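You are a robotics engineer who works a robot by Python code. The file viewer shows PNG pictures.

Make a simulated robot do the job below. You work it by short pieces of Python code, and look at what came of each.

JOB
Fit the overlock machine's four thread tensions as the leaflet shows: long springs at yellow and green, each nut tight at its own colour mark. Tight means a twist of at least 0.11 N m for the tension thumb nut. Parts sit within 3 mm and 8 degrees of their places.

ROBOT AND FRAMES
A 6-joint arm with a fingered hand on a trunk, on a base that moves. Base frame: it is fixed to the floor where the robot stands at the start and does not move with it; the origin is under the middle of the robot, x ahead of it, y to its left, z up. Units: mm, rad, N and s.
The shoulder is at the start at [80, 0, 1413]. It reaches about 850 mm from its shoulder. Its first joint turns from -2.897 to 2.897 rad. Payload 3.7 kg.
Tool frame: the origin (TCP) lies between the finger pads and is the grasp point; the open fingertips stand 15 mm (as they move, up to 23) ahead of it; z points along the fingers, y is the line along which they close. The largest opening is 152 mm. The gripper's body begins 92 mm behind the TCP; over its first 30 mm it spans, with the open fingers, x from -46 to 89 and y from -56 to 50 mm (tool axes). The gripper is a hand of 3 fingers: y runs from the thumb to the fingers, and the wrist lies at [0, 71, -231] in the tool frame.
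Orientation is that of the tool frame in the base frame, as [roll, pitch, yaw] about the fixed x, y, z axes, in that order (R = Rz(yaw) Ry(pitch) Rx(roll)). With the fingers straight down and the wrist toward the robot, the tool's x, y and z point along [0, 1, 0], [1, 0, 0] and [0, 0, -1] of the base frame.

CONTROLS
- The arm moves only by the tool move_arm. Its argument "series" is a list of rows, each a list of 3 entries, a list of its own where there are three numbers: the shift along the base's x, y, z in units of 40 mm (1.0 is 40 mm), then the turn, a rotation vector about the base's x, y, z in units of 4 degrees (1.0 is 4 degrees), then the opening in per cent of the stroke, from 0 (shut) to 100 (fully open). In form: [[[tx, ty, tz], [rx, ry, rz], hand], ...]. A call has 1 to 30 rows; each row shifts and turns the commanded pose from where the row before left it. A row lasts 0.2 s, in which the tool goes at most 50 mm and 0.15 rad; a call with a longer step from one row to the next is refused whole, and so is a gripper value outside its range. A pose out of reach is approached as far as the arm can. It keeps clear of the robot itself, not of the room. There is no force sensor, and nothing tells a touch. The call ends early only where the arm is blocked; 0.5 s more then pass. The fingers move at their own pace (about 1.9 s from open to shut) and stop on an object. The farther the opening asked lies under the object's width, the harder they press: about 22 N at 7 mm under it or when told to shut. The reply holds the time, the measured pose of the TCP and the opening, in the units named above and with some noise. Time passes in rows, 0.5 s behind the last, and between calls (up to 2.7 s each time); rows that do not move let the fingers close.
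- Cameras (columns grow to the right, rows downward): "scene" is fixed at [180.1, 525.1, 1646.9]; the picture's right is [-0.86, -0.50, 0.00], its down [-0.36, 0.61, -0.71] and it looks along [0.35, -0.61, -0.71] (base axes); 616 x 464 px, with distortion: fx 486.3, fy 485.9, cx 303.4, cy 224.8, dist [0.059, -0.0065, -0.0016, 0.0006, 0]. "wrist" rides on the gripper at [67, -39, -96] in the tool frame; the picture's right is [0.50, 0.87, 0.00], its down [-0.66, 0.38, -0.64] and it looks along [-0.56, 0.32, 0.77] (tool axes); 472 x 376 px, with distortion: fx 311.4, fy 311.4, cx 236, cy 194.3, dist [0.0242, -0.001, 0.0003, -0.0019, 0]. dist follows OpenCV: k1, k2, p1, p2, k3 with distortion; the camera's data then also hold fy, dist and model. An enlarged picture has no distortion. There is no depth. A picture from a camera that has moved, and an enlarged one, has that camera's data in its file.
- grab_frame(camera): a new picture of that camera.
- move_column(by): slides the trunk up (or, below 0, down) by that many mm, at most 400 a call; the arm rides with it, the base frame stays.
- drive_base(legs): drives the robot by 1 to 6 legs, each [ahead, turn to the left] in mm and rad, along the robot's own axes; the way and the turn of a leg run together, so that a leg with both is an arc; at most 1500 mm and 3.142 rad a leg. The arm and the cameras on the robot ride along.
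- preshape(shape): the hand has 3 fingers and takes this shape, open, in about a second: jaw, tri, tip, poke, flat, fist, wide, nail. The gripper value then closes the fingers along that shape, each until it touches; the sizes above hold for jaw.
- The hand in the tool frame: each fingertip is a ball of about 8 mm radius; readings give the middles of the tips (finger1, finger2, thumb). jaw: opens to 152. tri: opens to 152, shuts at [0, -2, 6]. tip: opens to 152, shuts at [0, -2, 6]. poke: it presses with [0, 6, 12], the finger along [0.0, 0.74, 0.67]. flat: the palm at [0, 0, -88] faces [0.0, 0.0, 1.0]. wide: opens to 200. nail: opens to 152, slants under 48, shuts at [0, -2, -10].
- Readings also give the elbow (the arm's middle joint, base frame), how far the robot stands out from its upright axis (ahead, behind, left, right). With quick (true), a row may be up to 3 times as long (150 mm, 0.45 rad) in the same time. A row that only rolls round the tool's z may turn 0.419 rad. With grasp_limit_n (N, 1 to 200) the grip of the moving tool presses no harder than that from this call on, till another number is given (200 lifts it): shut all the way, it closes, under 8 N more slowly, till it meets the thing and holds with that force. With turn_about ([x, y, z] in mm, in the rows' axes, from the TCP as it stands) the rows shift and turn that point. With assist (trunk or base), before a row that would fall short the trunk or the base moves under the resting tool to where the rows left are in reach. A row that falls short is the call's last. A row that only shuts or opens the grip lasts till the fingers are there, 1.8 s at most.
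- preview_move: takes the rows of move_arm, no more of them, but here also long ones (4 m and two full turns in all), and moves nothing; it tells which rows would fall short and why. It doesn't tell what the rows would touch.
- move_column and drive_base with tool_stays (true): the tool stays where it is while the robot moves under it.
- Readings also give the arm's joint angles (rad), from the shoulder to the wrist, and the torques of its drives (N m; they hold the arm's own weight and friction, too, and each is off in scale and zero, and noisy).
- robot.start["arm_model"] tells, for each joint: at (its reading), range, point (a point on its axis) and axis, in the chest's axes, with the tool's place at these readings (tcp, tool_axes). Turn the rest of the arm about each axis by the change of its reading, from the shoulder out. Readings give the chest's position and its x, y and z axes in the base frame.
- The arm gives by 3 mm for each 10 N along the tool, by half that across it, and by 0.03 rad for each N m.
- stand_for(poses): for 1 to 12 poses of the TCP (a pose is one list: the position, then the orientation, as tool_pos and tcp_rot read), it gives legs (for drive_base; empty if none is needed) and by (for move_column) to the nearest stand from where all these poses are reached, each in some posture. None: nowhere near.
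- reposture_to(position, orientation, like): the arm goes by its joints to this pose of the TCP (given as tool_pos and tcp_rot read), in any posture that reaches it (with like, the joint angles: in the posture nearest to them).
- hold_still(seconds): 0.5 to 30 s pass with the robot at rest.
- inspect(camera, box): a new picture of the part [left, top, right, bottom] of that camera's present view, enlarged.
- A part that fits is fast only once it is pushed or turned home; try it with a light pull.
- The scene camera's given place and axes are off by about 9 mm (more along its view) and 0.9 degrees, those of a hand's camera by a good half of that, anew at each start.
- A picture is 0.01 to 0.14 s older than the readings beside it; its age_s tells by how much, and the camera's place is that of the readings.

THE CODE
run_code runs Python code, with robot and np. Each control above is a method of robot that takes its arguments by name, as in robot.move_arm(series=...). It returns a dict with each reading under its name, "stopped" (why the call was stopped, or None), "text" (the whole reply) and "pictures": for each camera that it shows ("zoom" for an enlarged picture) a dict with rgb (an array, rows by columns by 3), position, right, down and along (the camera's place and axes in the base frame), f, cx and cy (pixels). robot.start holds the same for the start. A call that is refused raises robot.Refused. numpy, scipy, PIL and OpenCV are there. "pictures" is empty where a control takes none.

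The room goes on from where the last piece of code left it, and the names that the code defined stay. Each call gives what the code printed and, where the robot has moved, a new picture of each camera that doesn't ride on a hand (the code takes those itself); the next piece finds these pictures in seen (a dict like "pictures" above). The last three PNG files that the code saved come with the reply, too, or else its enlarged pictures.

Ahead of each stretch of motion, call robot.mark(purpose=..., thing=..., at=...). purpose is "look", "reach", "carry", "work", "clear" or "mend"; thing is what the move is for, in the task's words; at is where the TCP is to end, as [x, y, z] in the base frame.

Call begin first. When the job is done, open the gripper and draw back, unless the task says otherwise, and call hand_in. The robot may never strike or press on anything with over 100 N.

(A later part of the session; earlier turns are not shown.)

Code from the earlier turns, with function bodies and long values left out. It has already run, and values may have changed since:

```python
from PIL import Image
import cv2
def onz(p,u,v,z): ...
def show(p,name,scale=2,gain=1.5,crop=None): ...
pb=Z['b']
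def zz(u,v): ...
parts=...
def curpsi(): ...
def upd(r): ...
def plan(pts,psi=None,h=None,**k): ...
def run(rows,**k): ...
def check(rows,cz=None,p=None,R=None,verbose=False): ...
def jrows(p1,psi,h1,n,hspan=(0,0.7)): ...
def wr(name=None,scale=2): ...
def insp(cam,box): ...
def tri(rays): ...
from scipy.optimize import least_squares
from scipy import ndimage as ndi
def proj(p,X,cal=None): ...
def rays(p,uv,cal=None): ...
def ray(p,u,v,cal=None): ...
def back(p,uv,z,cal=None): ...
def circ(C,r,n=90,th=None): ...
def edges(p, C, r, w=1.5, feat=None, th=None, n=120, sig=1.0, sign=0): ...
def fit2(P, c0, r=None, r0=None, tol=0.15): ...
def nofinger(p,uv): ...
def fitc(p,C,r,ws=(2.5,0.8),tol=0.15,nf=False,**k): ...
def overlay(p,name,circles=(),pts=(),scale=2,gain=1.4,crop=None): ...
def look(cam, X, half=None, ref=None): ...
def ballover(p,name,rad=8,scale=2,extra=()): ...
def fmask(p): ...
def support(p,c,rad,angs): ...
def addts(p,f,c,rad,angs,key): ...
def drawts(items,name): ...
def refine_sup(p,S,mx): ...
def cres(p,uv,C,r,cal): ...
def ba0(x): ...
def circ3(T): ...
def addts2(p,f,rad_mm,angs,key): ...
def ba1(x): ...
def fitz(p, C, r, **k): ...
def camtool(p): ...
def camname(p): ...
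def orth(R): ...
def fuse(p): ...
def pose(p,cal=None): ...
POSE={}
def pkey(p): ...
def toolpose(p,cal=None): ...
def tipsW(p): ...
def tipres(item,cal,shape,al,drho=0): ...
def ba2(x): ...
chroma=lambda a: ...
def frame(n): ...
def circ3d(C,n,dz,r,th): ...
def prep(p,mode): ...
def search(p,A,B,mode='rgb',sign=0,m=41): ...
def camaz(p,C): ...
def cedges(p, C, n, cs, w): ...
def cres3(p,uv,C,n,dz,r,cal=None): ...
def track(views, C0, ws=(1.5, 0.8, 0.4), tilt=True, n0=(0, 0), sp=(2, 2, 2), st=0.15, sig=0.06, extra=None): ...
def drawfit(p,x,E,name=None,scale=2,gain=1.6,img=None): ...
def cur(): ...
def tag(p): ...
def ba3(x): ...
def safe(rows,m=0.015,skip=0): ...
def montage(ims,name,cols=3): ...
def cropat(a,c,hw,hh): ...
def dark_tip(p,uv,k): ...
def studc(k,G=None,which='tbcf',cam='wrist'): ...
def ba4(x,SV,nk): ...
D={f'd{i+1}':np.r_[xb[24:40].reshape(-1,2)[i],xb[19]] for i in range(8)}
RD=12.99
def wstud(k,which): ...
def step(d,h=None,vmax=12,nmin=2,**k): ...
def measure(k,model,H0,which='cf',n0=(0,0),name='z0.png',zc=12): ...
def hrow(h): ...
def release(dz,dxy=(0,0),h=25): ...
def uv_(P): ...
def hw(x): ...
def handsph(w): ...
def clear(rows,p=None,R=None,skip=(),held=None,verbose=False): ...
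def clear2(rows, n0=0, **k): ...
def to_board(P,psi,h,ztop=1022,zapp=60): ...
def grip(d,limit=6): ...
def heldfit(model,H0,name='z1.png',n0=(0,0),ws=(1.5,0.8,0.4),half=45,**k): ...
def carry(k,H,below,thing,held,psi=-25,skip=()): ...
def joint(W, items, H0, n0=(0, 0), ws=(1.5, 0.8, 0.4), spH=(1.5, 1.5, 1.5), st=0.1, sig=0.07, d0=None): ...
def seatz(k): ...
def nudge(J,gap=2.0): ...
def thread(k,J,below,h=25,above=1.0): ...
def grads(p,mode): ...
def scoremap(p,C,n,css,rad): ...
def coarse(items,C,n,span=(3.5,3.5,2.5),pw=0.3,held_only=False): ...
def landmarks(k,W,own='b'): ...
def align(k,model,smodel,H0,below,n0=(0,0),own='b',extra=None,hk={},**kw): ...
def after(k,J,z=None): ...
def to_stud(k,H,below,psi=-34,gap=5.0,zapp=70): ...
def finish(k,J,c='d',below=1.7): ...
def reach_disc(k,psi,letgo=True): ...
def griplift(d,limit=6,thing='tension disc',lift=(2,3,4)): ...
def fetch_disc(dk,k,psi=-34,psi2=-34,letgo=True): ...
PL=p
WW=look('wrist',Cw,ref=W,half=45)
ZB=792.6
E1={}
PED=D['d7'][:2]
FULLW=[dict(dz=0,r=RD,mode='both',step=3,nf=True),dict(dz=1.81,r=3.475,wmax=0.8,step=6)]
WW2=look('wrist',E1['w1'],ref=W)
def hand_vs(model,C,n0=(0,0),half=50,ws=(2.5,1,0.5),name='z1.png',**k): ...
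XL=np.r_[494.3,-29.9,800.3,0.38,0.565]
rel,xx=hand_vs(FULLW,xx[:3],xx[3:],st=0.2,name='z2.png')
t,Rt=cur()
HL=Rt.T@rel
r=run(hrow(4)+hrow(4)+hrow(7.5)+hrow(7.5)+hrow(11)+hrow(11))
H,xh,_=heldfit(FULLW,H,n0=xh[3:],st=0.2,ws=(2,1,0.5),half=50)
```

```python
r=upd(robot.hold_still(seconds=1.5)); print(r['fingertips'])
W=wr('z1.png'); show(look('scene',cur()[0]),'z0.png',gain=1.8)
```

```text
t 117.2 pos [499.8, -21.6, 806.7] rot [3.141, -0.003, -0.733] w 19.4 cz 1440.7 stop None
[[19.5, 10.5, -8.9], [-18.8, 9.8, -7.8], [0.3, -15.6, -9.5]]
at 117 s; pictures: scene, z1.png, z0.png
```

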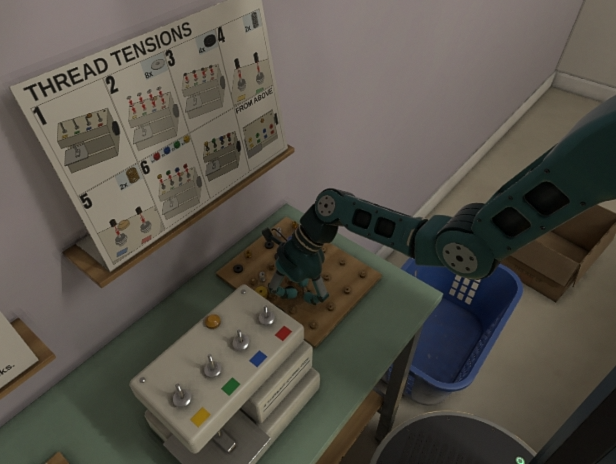

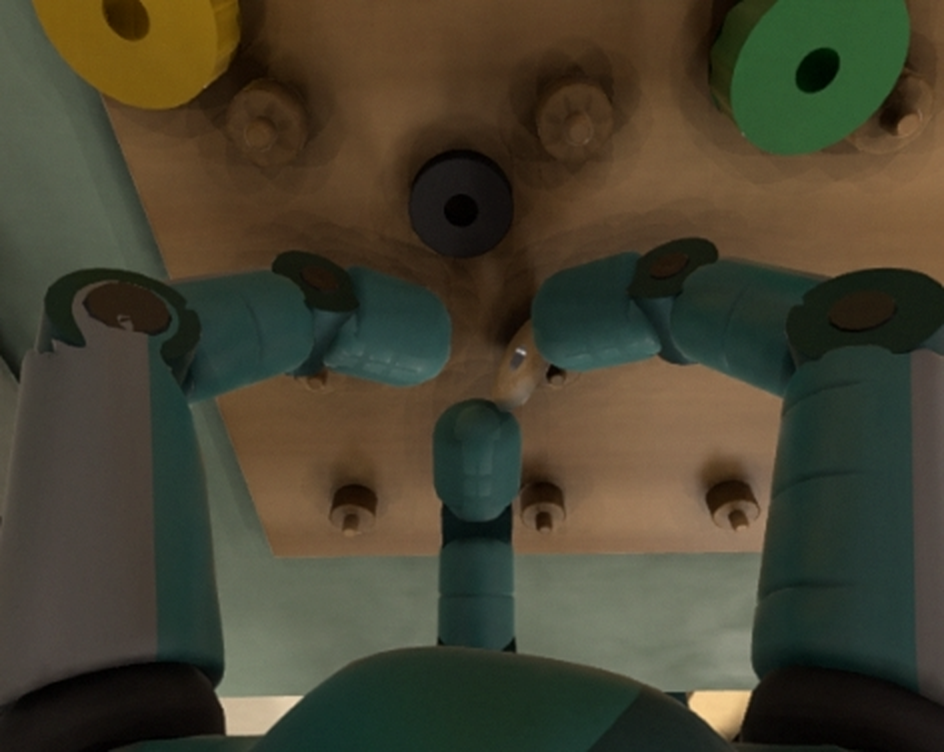

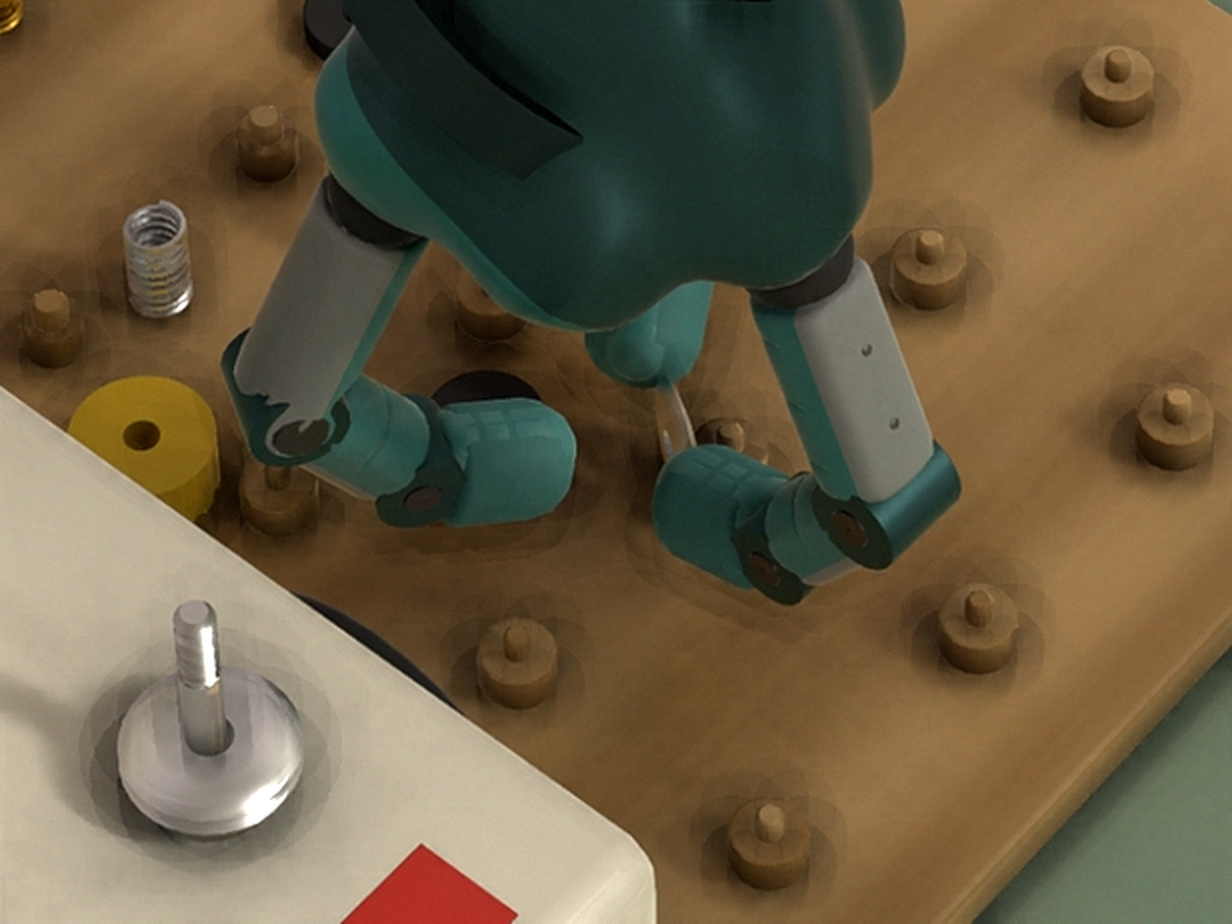

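```python
t,Rt=cur(); Cg=np.r_[(t+Rt@[0.4,10.5,0])[:2],805.6]
PV=look('wrist',Cg,ref=W); PS=look('scene',Cg)
def ov3(p,C,n,scale,gain=2.2,crop=None,extra=True):
    a=overlay(p,None,scale=scale,gain=gain,circles=[(np.r_[PED,801],7),(np.r_[PED,807],2.6)] if extra else [])
    for dz,r_,col in [(0,RD,(255,255,0)),(1.8,3.475,(0,255,255)),(-1.7,3.475,(255,0,255))]:
        for z in proj(p,circ3d(C,n,dz,r_,np.arange(36)*np.pi/18)): cv2.circle(a,tuple(int(round(v)) for v in (z+.5)*scale-.5),1,col,-1)
    return a if crop is None else cropat(a,proj(p,C)[0]*scale,*crop)
def nvec(tilt,az): tilt,az=np.radians([tilt,az]); return np.array([np.sin(tilt)*np.cos(az),np.sin(tilt)*np.sin(az),np.cos(tilt)])
Image.fromarray(ov3(PV,Cg,nvec(85,48),2)).save('z0.png'); Image.fromarray(ov3(PS,Cg,nvec(85,48),6,crop=(450,400))).save('z1.png'); print(Cg,PED)
```

```text
[493.04 -29.87 805.6 ] [486.33 -38.65]
at 117 s; pictures: z0.png, z1.png
```

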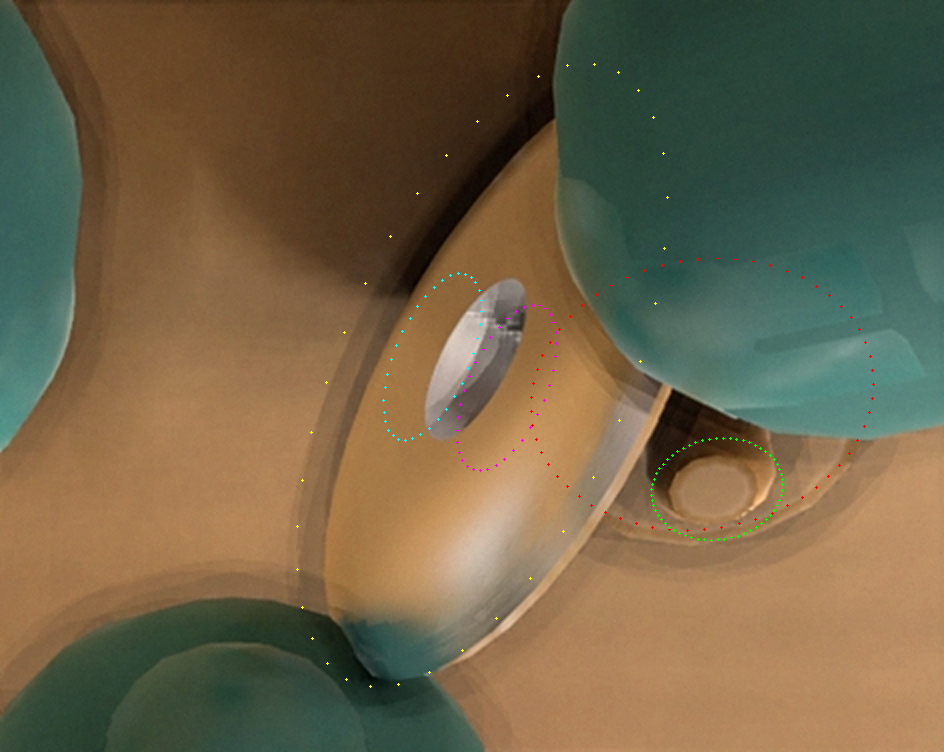

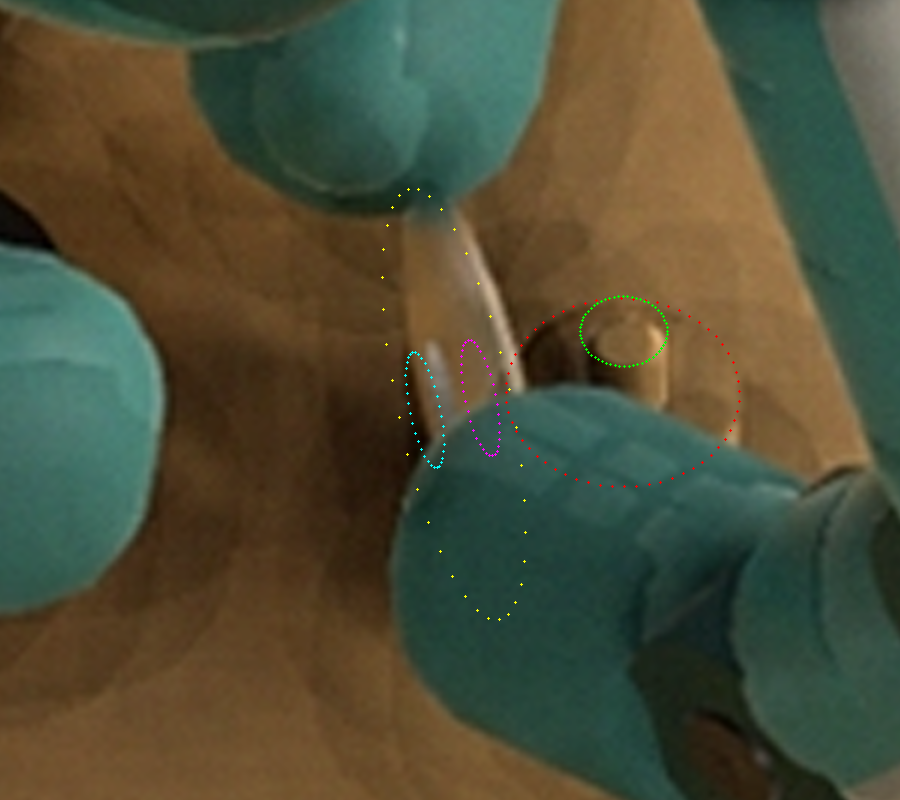

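```python
rimW=np.array([(553,121),(500,172),(450,233),(400,315),(360,398),(333,480),(325,545),(329,600),(470,650),(520,610),(570,552),(620,478),(668,392)])/2-.25
holeW=np.array([(510,279),(524,295),(520,340),(495,390),(465,427),(442,439),(427,420),(431,375),(455,325),(485,291)])/2-.25
c0=proj(PS,Cg)[0]*6; off=np.array([int(c0[0])-450,int(c0[1])-400])
rimS=(np.array([(403,230),(405,300),(412,380),(462,215),(490,275),(513,340),(524,385)])+off+.5)/6-.5
def dist2(p,uv,C,n,dz,r_):
    P=proj(p,circ3d(C,n,dz,r_,np.arange(720)*np.pi/360)); return np.min(np.linalg.norm(uv[:,None]-P[None],axis=2),axis=1)
def f(x):
    n=nvec(x[3],x[4]); return np.r_[dist2(PV,rimW,x[:3],n,0,13.1)/2,dist2(PV,holeW,x[:3],n,1.8,3.475),dist2(PS,rimS,x[:3],n,0,13.1),]
s=least_squares(f,np.r_[Cg+[-0.5,-0.5,0],85,42],diff_step=1e-4,loss='soft_l1'); print(s.x,s.fun.round(1)); XV=s.x
montage([ov3(PV,XV[:3],nvec(*XV[3:]),1.5),ov3(PS,XV[:3],nvec(*XV[3:]),5,crop=(300,282))],'z0.png',2)
print('in tool',Rt.T@(XV[:3]-t),'from the peg',XV[:2]-PED,np.linalg.norm(XV[:2]-PED)); print(tipsW(W))
```

```text
[492.36 -31.4  805.44  88.99  45.86] [0.3 0.2 0.4 0.6 1.2 1.5 0.8 0.3 1.4 0.9 0.9 0.7 0.4 0.7 0.3 0.3 0.6 0.2 0.1 1.7 0.8 0.9 1.4 1.8 2.3 3.3 0.1 0.5 1.2 1.2]
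in tool [ 0.92 12.09  1.06] from the peg [6.03 7.25] 9.427879839930803
[[507.22 -42.64 815.44]
 [479.23 -16.49 814.26]
 [510.42 -10.4  816.  ]]
at 117 s; pictures: z0.png
```

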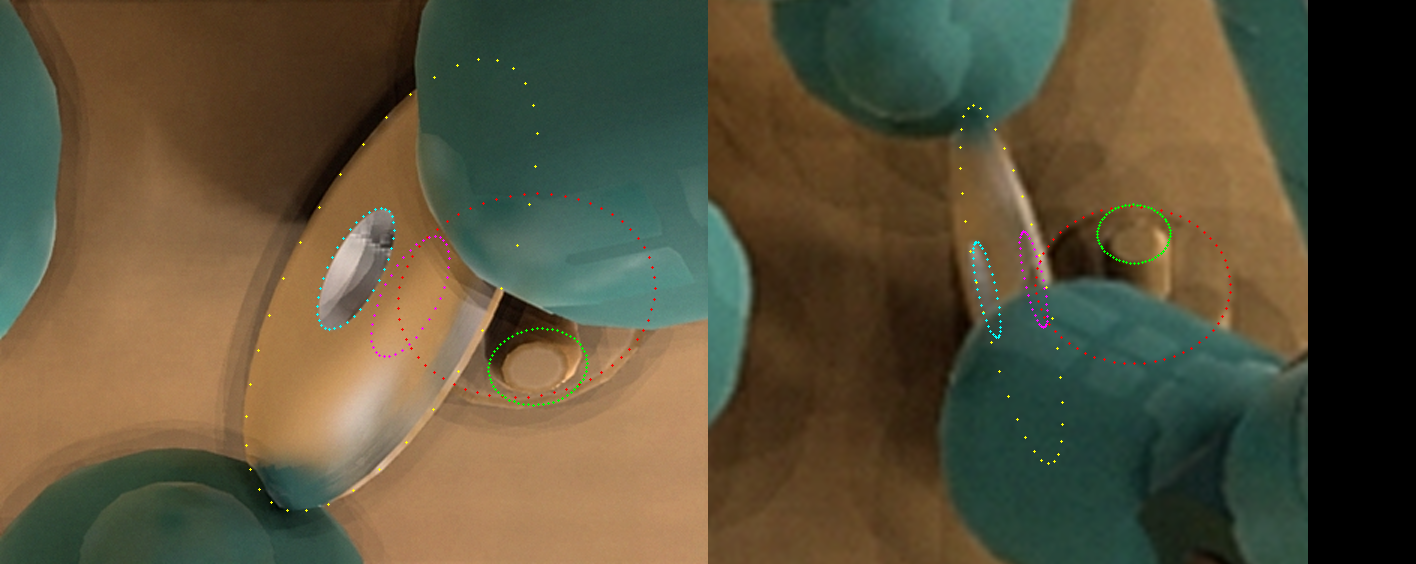

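```python
ey=np.r_[Rt[:2,1],0]; ex=np.r_[Rt[:2,0],0]
robot.mark(purpose='mend',thing='tension disc',at=[497.5,-24,796])
rows=step(ey*2.2,nmin=2)+hrow(11)+hrow(25)
r=run(rows); print(r['fingertips'])
def fit_edge(x0,name='z0.png',sp=(2,2,2)):
    W=wr(); PV=look('wrist',x0[:3],ref=W,half=45); PS=look('scene',x0[:3])
    montage([ov3(PV,x0[:3],nvec(*x0[3:]),1.5),ov3(PS,x0[:3],nvec(*x0[3:]),5,crop=(300,282))],name,2); return PV,PS
XV2=np.r_[XV[:3]+ey*1.3,84,46]; PV,PS=fit_edge(XV2)
```

```text
t 118.8 pos [497.7, -23.7, 805.5] rot [-3.141, -0.003, -0.733] w 37.5 cz 1440.7 stop None
[[24.6, 13.5, -9.5], [-23.3, 12.8, -10.1], [-0.5, -28.4, -10.5]]
at 119 s; pictures: scene, z0.png
```

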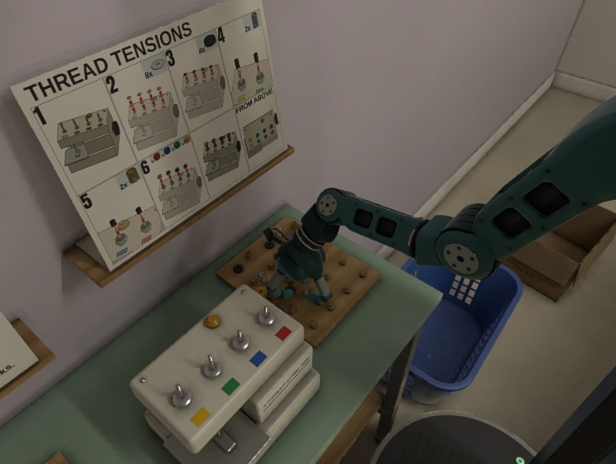

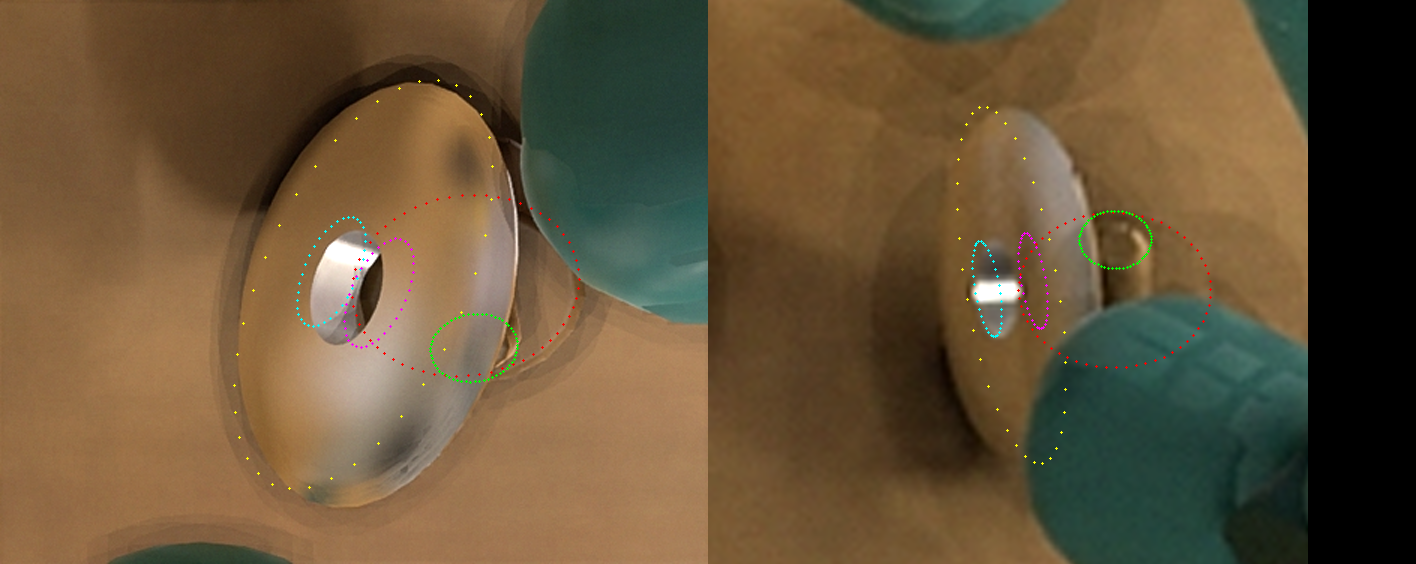

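```python
r=upd(robot.hold_still(seconds=0.6))
def fit_any(C0,tilts,azs,name='z0.png'):
    W=wr(); PV=look('wrist',C0,ref=W,half=48); PS=look('scene',C0); best=None
    M=[dict(dz=0,r=13.05,mode='rgb',step=4,nf=True),dict(dz=1.81,r=3.475,wmax=1.0,step=6)]
    for ti in tilts:
        for az in azs:
            n=nvec(ti,az); n0=n[:2]/n[2]
            try: xx,E,info,sd=track([(PV,M)],C0,ws=(3,1.5,0.8,0.5),n0=n0,st=0.3*(1+n0@n0),sp=(2,2,2))
            except Exception as e: continue
            sc=sum(i[1] for i in info)
            if best is None or sc>best[0]: best=(sc,xx,info)
    _,xx,info=best; X=np.r_[xx[:3],np.degrees(np.arctan(np.hypot(*xx[3:]))),np.degrees(np.arctan2(xx[4],xx[3]))]
    montage([ov3(PV,X[:3],nvec(*X[3:]),1.5),ov3(PS,X[:3],nvec(*X[3:]),5,crop=(300,282))],name,2)
    t,Rt=toolpose(W); print(' disc',X,info,'in tool',Rt.T@(X[:3]-t),'from the peg',X[:2]-PED); return X,Rt.T@(X[:3]-t)
XV2,HV=fit_any(np.r_[XV[:2]+ey[:2]*2,804.5],(55,65,75),(50,62))
```

```text
t 119.5 pos [497.7, -23.6, 805.5] rot [-3.141, -0.003, -0.733] w 37.4 cz 1440.7 stop None
 disc [489.32 -32.87 803.87  71.68  46.83] [(89, 82), (54, 51)] in tool [-0.63 12.14  2.59] from the peg [3.   5.78]
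at 119 s; pictures: scene, z0.png
```

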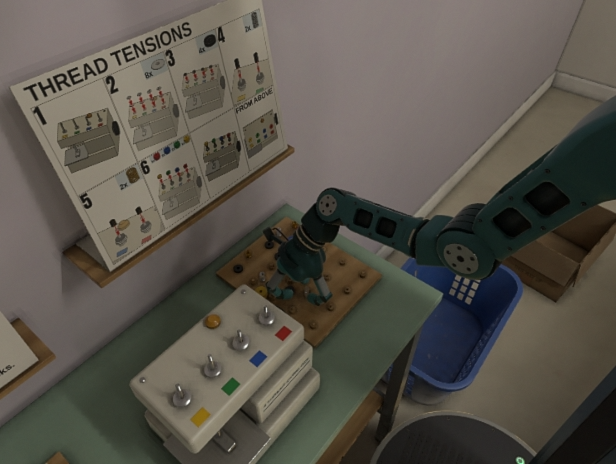

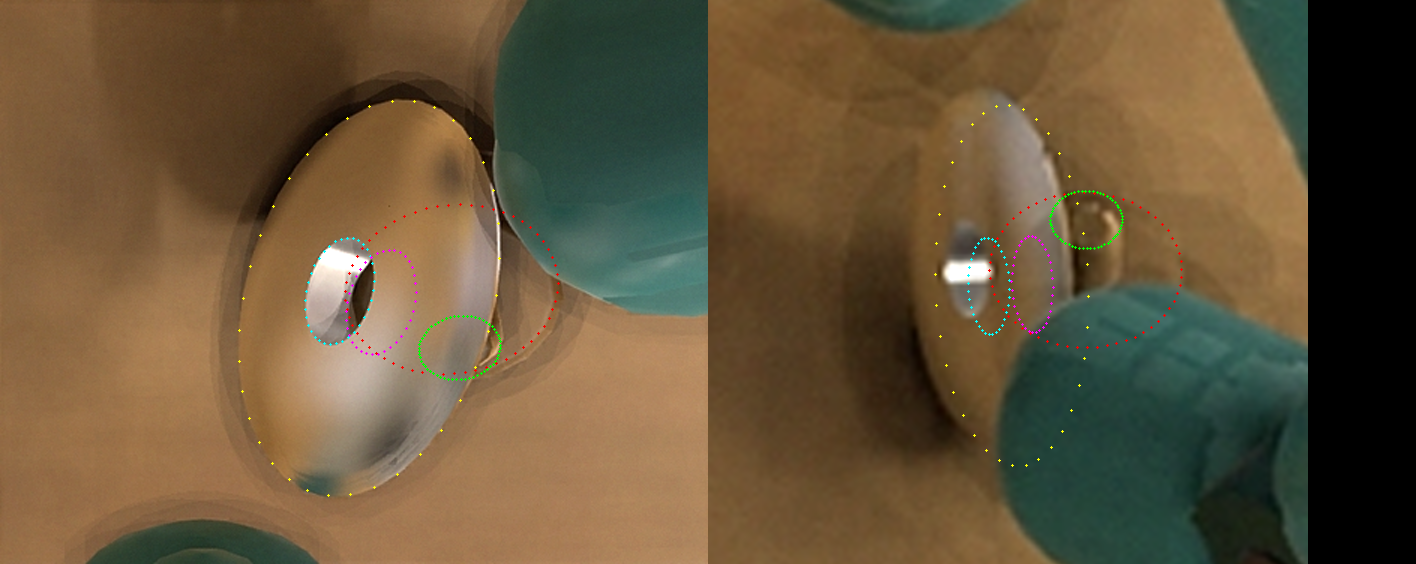

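```python
r=run(step(ex*0.1+ey*0.9+[0,0,-11.0],vmax=5)+hrow(25)+hrow(9)*4,grasp_limit_n=5); print(r['fingertips'])
XV3,HV=fit_any(np.r_[490.3,-33,805],(65,75),(47,))
show(look('scene',cur()[0]),'z1.png',gain=1.8)
```

```text
t 126.2 pos [497.9, -23.7, 794.6] rot [-3.141, -0.003, -0.733] w 27.5 cz 1440.7 stop None
[[19.3, 10.7, -11.1], [-18.2, 10.6, -11.4], [-0.1, -19.5, -12.3]]
 disc [490.93 -31.83 804.97  72.37  45.82] [(57, 43), (52, 45)] in tool [ -0.35  10.96 -10.3 ] from the peg [4.6  6.82]
at 129 s; pictures: scene, z0.png, z1.png
```

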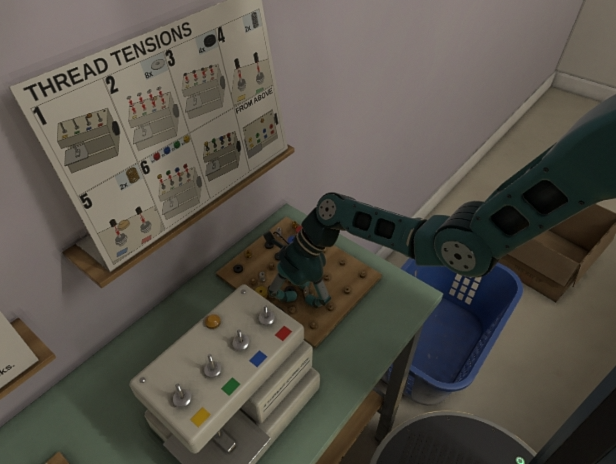

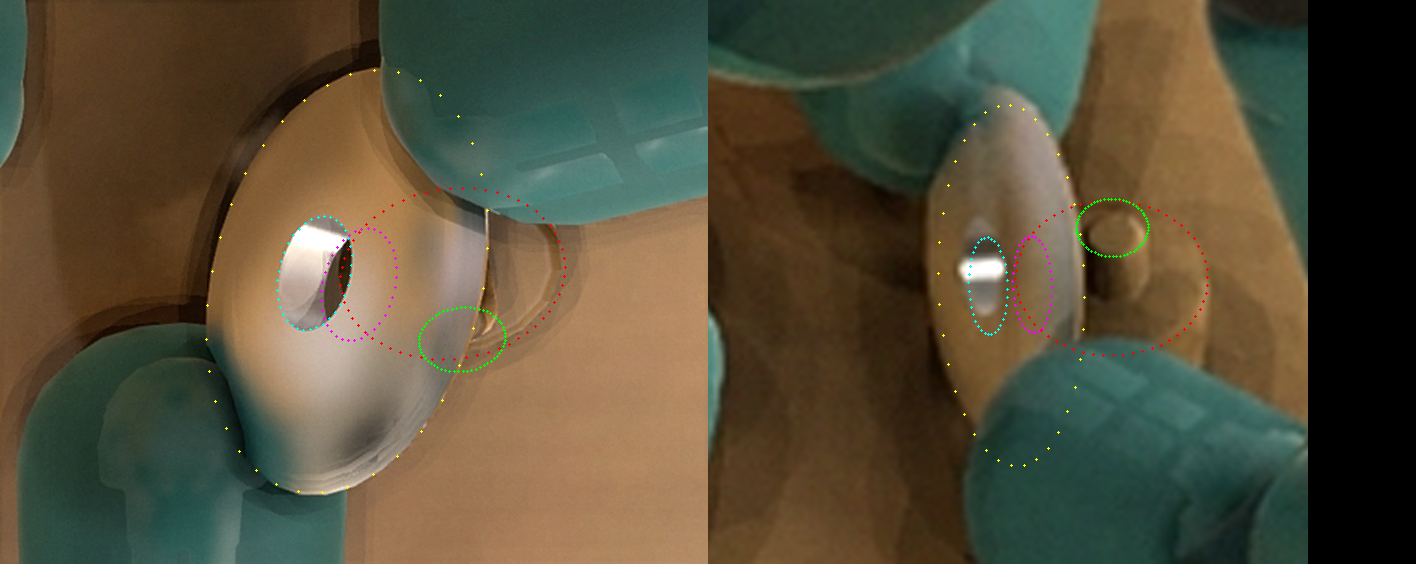

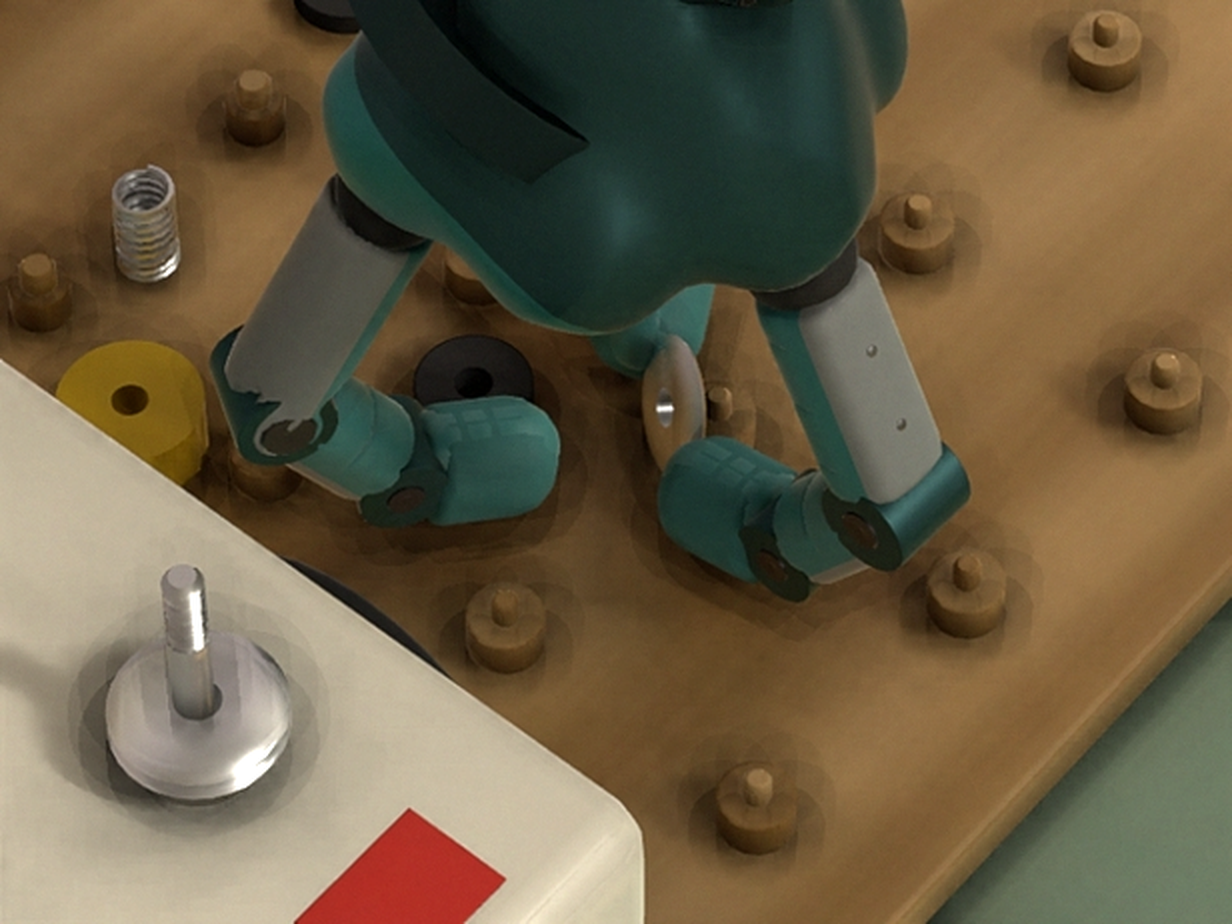

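```python
def srows(path,h=9): return [[list((ey*a+ex*b+np.array([0,0,c]))/40),[0,0,0],h] for a,b,c in path]
r=run(srows([(1.2,0.2,0.8),(1.5,0.2,0.5),(1.5,0.1,0.1),(1.2,0,-0.1)])); print(r['fingertips'])
t,Rt=cur()
XV3,HV=fit_any(t+Rt@[0,10.9,-10.8],(30,42,55),(47,))
```

```text
t 131.9 pos [493.6, -27.5, 796.7] rot [-3.141, -0.003, -0.733] w 27.5 cz 1440.7 stop None
[[19.3, 10.7, -11.1], [-18.2, 10.6, -11.4], [-0.1, -19.5, -12.3]]
 disc [487.09 -35.58 807.24  53.1   46.18] [(63, 58), (58, 54)] in tool [  0.02  10.36 -11.05] from the peg [0.76 3.07]
at 132 s; pictures: scene, z0.png
```

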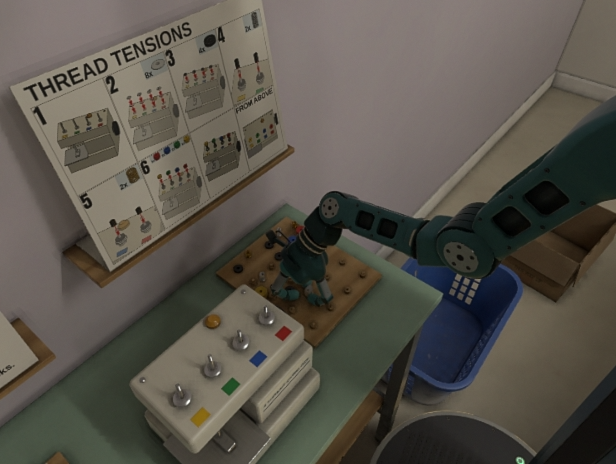

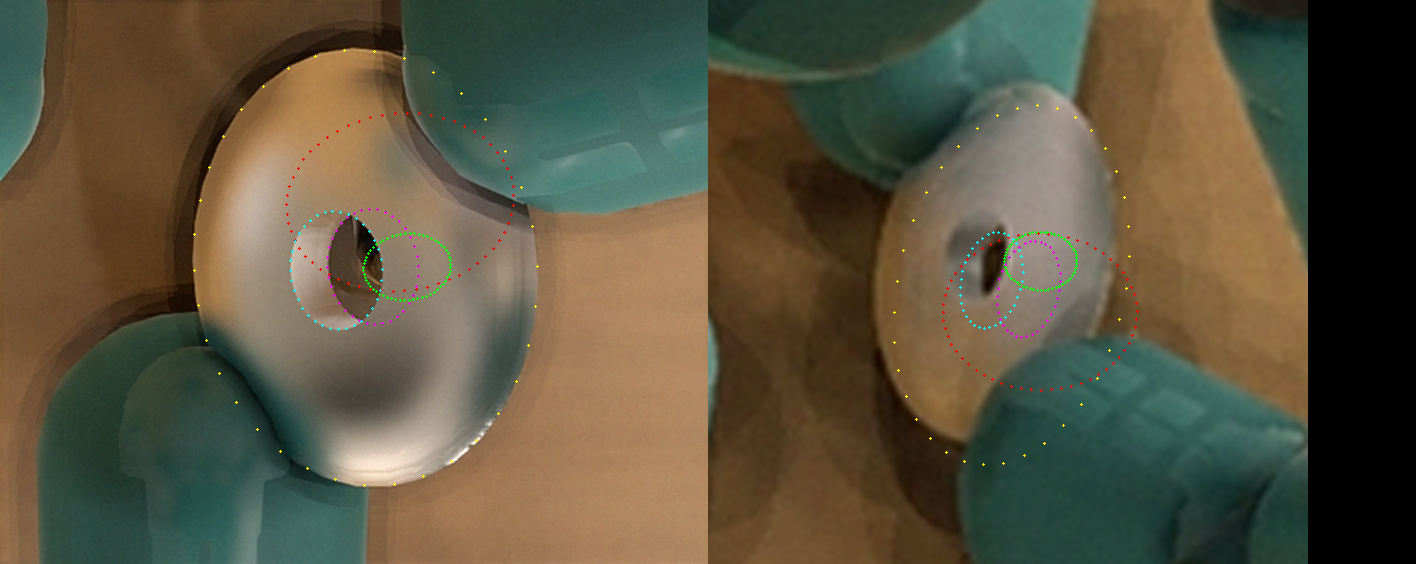

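```python
def prep(p,mode):
    c=p.setdefault('_c',{})
    if mode not in c:
        a=p['rgb'].astype(float)
        if mode=='rgb': a=np.sqrt(a+4)*16
        elif mode=='chroma': a=chroma(a)[...,None]
        elif mode=='both': a=np.dstack([np.sqrt(a+4)*16,2.0*chroma(a)])
        elif mode=='log': a=np.log(ndi.gaussian_filter(a,(0.6,0.6,0))+3)*60
        c[mode]=ndi.gaussian_filter(a,(0.9,0.9,0))
    return c[mode]
for q in (WW,WW2):
    C,rr,uv=fitc(q,E1['w1'],3.5,ws=(1.5,0.5),tol=0.08,feat=lambda a:np.log(a+3)*60,sign=1); print('hole',C,rr,len(uv))
    th=camaz(q,C)+np.radians(np.r_[np.arange(80,125,2),np.arange(235,280,2)] if q is WW else np.arange(85,276,2))
    uv2,st=edges(q,C,11,0.8,th=th,feat=lambda a:np.log(a+3)*60,sign=1); rs=np.linalg.norm(back(q,uv2,C[2])[:,:2]-C[:2],axis=1); print(' top r',np.median(rs),rs.std())
    uv3,st=edges(q,C-[0,0,5.5],11,1.0,th=camaz(q,C)+np.radians(np.arange(-45,46,3)),feat=chroma,sign=-1)
    overlay(q,'z0.png' if q is WW else 'z1.png',[(C,3.5),(C,11),(C-[0,0,5],11),(C-[0,0,6],11)],[uv,uv2],gain=2.5)
```

```text
hole [528.76 -23.68 798.6 ] 3.5536805974685794 120
 top r 10.937953179258708 0.2998792014092148
hole [528.94 -24.2  798.6 ] 3.5405723662353017 120
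 top r 10.896790997064386 0.017702614581902434
at 132 s; pictures: z0.png, z1.png
```

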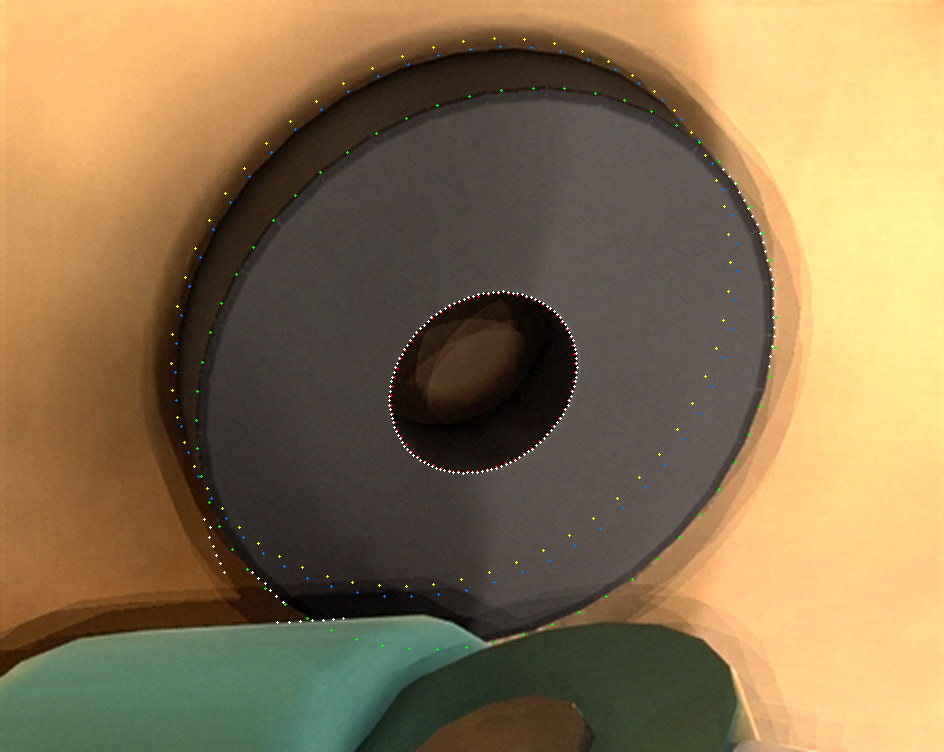

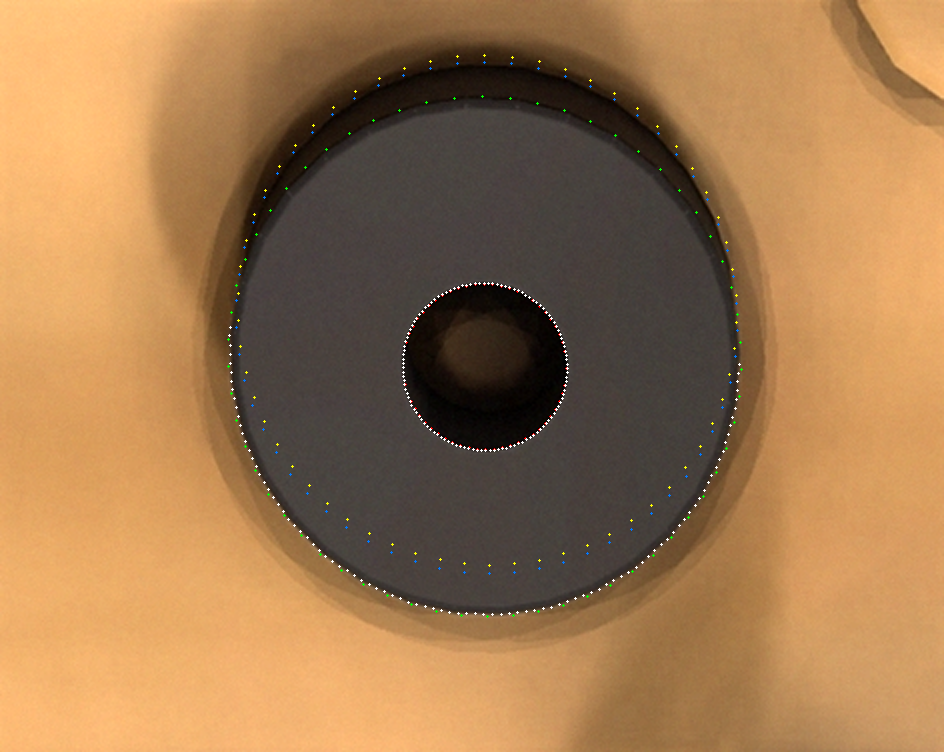

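```python
RW=10.98
def wash(cam='wrist',held=False):
    w=cam=='wrist'
    return [dict(id='h' if held else 'w',dz=0,r=3.57,mode='log',sign=1 if not held else 0,wmax=0.9,step=5 if w else 10,gmin=1.0),
            dict(id='h' if held else 'w',dz=-0.3,r=RW,mode='log',sign=1,arcs=[(95,266)],nf=True,step=3 if w else 5),
            dict(id='h' if held else 'w',dz=-4.7,r=RW,mode='log' ,sign=1,arcs=[(-60,61)],nf=True,step=3 if w else 5)]
WPOS={}
for k in ['w1','w2','w3','w4']:
    C0=onz(pb,*zz(*parts[k]),797.6); 
    src=PL if k=='w1' else pb
    xx,E,info,sd=track([(src,wash('scene')[:2])],C0,ws=(1.5,1,0.6),tilt=False,sp=(2,2,0.01),sig=0.12); WPOS[k]=xx[:3]; print(k,xx[:3],info)
def pinchfit(n0,H0=(0,10.4,-11),name='z0.png'):
    W=wr(); POSE[pkey(W)]=fuse(W); t,Rt=toolpose(W); C0=t+Rt@H0
    PV=look('wrist',C0,ref=W,half=48); PS=look('scene',C0); PW=look('wrist',WPOS['w1'],ref=W,half=48)
    M=[dict(dz=0,r=13.05,mode='rgb',step=4,nf=True,sig=0.15),dict(dz=1.81,r=3.475,wmax=1.0,step=6)]
    MS=[dict(dz=0,r=13.05,mode='rgb',step=5,nf=True),dict(dz=1.81,r=3.475,wmax=1.0,step=10)]
    best=None
    for n in n0:
        n=nvec(*n); n=n[:2]/n[2]; xx,E,info,sd=track([(PV,M)],C0,ws=(2.5,1.5,0.8,0.5),n0=n,st=0.3*(1+n@n),sp=(1,1,1),sig=0.1)
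        if best is None or sum(i[1] for i in info)>best[0]: best=(sum(i[1] for i in info),xx)
    xx=best[1]; items=[(PV,M,None),(PS,MS,None),(PW,wash()[:2],WPOS['w1'])]
    d0=coarse(items,xx[:3],[xx[3],xx[4],1]); J=joint(W,items,Rt.T@(xx[:3]-t),xx[3:],d0=d0,ws=(1.2,0.8,0.5),st=0.3)
    n=J['n']; o=J['C'][:2]-PED
    print(J['info'],'\n H',J['H'],'pose fix',J['d'][:3],'tilt',np.degrees(np.arctan(np.hypot(*n[:2]))),np.degrees(np.arctan2(n[1],n[0])),'\n s',o@ey[:2],'lat',o@ex[:2],'h',J['C'][2]-ZB)
    montage([ov3(PV,J['C'],n,1.5),ov3(PS,J['C'],n,5,crop=(300,282))],name,2); return J
J=pinchfit([(53,46)])
```

```text
w1 [529.35 -24.66 797.6 ] [(36, 28), (35, 35)]
w2 [601.28 -97.66 797.6 ] [(33, 13), (35, 30)]
w3 [ 640.93 -116.67  797.6 ] [(31, 14), (35, 33)]
w4 [662.8  -20.09 797.6 ] [(31, 16), (35, 33)]
[('wh', 64, 52), ('wh', 58, 54), ('sh', 39, 33), ('sh', 31, 19), ('ww', 72, 72), ('ww', 49, 33)] 
 H [  0.48  10.07 -11.74] pose fix [ 1.21 -0.71 -0.11] tilt 52.848486783922525 47.13124222781314 
 s -3.3537150928354427 lat 0.2647646777744609 h 15.180934148364713
at 135 s; pictures: z0.png
```

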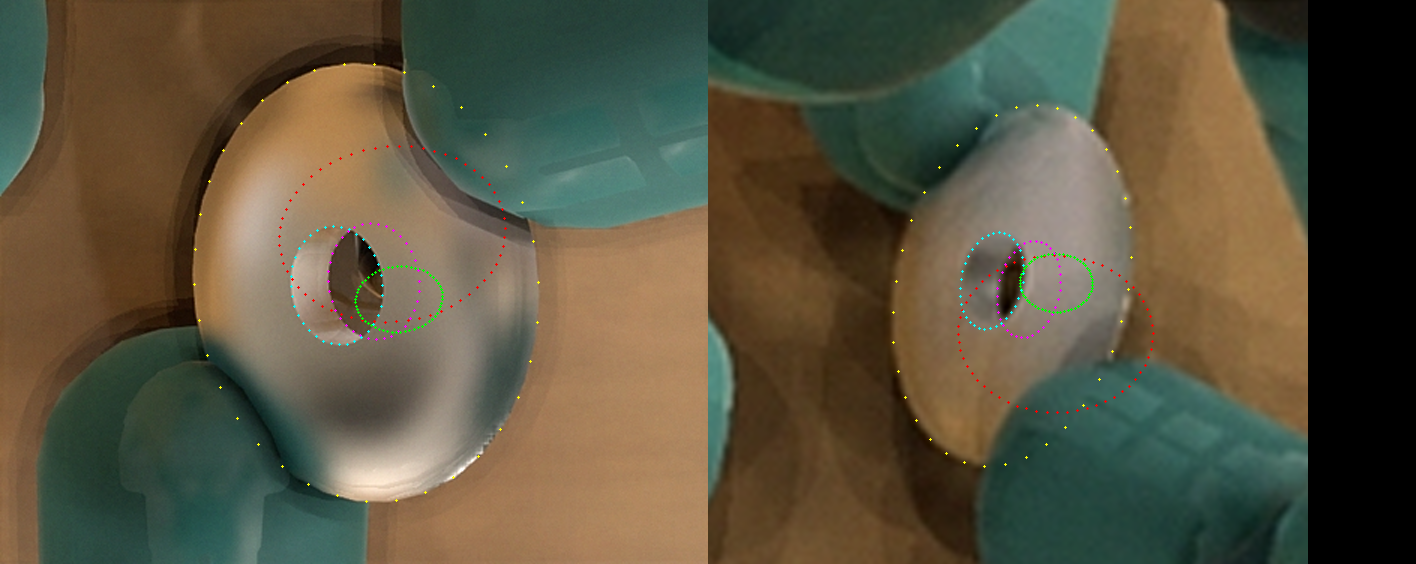

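```python
r=run(srows([(1.0,-0.2,-0.5),(0.8,-0.05,-0.7),(0.7,0,-0.8),(0.5,0,-0.8),(0.3,0,-0.8)])); print(r['fingertips'])
J=pinchfit([(10,46),(22,46),(35,46)],J['H'])
```

```text
t 138.2 pos [492.1, -30.7, 793.4] rot [3.141, -0.001, -0.733] w 27.5 cz 1440.7 stop None
[[19.3, 10.7, -11.1], [-18.2, 10.6, -11.4], [-0.1, -19.5, -12.3]]
[('wh', 62, 50), ('wh', 54, 38), ('sh', 46, 46), ('sh', 33, 26), ('ww', 72, 72), ('ww', 48, 26)] 
 H [  0.33  10.23 -12.46] pose fix [ 1.12  0.08 -0.54] tilt 24.299744205291297 47.06236280723041 
 s -0.1140468548895067 lat 0.07399025833999827 h 12.948371776233557
at 139 s; pictures: scene, z0.png
```

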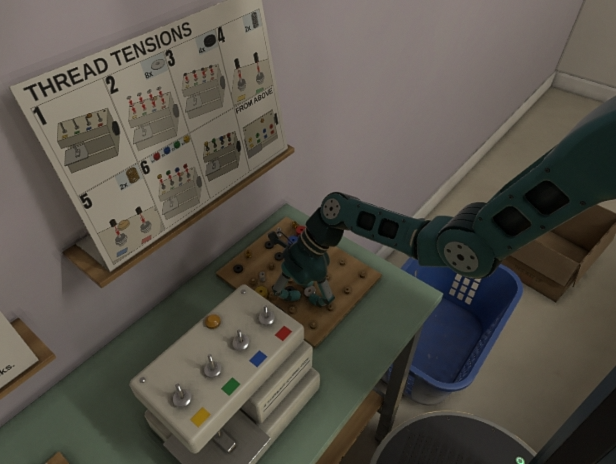

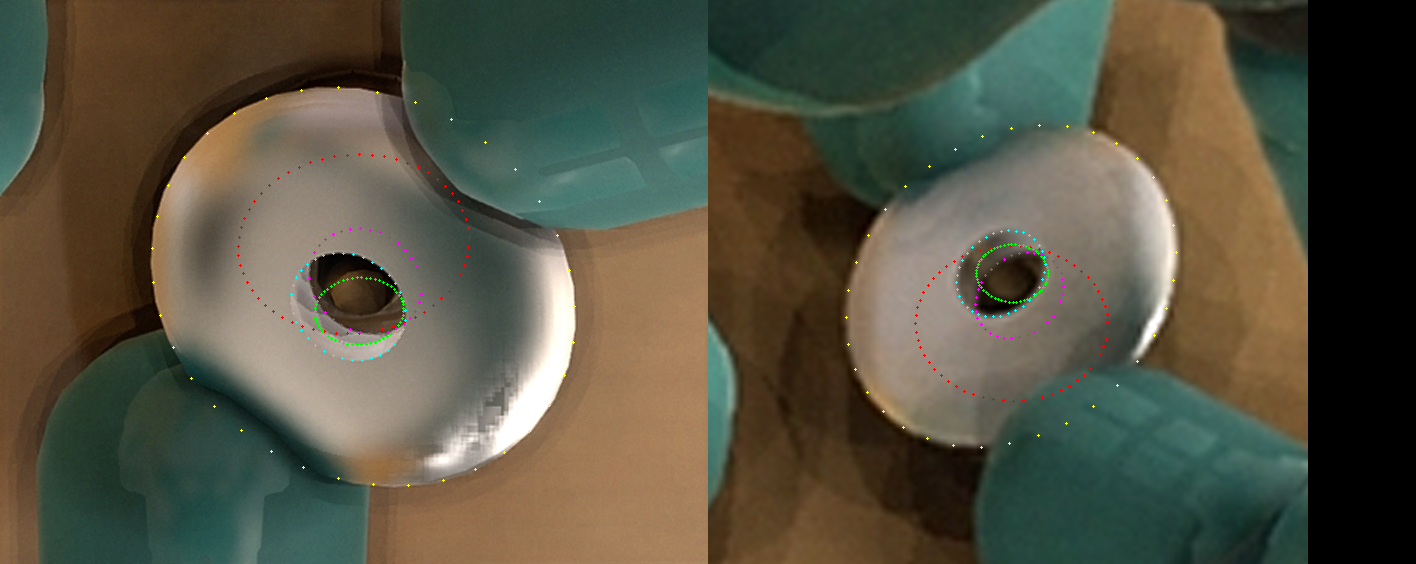

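```python
r=run(srows([(0.1,0,-1.0),(0,0,-1.2),(0,0,0)])+hrow(22.5)); print(r['fingertips'])
r=upd(robot.hold_still(seconds=0.5)); print(r['fingertips'])
W=wr('z1.png'); t,Rt=toolpose(W); p=look('wrist',D['d7'],ref=W,half=50)
xx,E,info,sd=track([(p,FULLW)],D['d7'],ws=(3,1.2,0.5),sp=(2,2,1.5)); print(xx[:3]-D['d7'],np.degrees(xx[3:]),info,'tool',Rt.T@(xx[:3]-t)); drawfit(p,xx,E,'z0.png',scale=1.5)
ballover(look('scene',cur()[0]),'z2.png')
```

```text
t 142.1 pos [492.3, -30.0, 790.4] rot [-3.141, -0.003, -0.733] w 32.1 cz 1440.7 stop None
[[21.8, 12.1, -9.7], [-20.7, 11.7, -10.4], [-0.2, -25.0, -10.3]]
t 142.6 pos [492.4, -30.1, 790.6] rot [-3.141, -0.003, -0.733] w 32.9 cz 1440.7 stop None
[[22.2, 12.6, -10.0], [-21.3, 12.9, -9.6], [-0.2, -25.0, -10.3]]
[-1.26  0.05 -0.21] [ 0.54 -0.15] [(100, 95), (59, 55)] tool [  0.2   10.93 -11.91]
at 143 s; pictures: scene, z1.png, z0.png, z2.png
```

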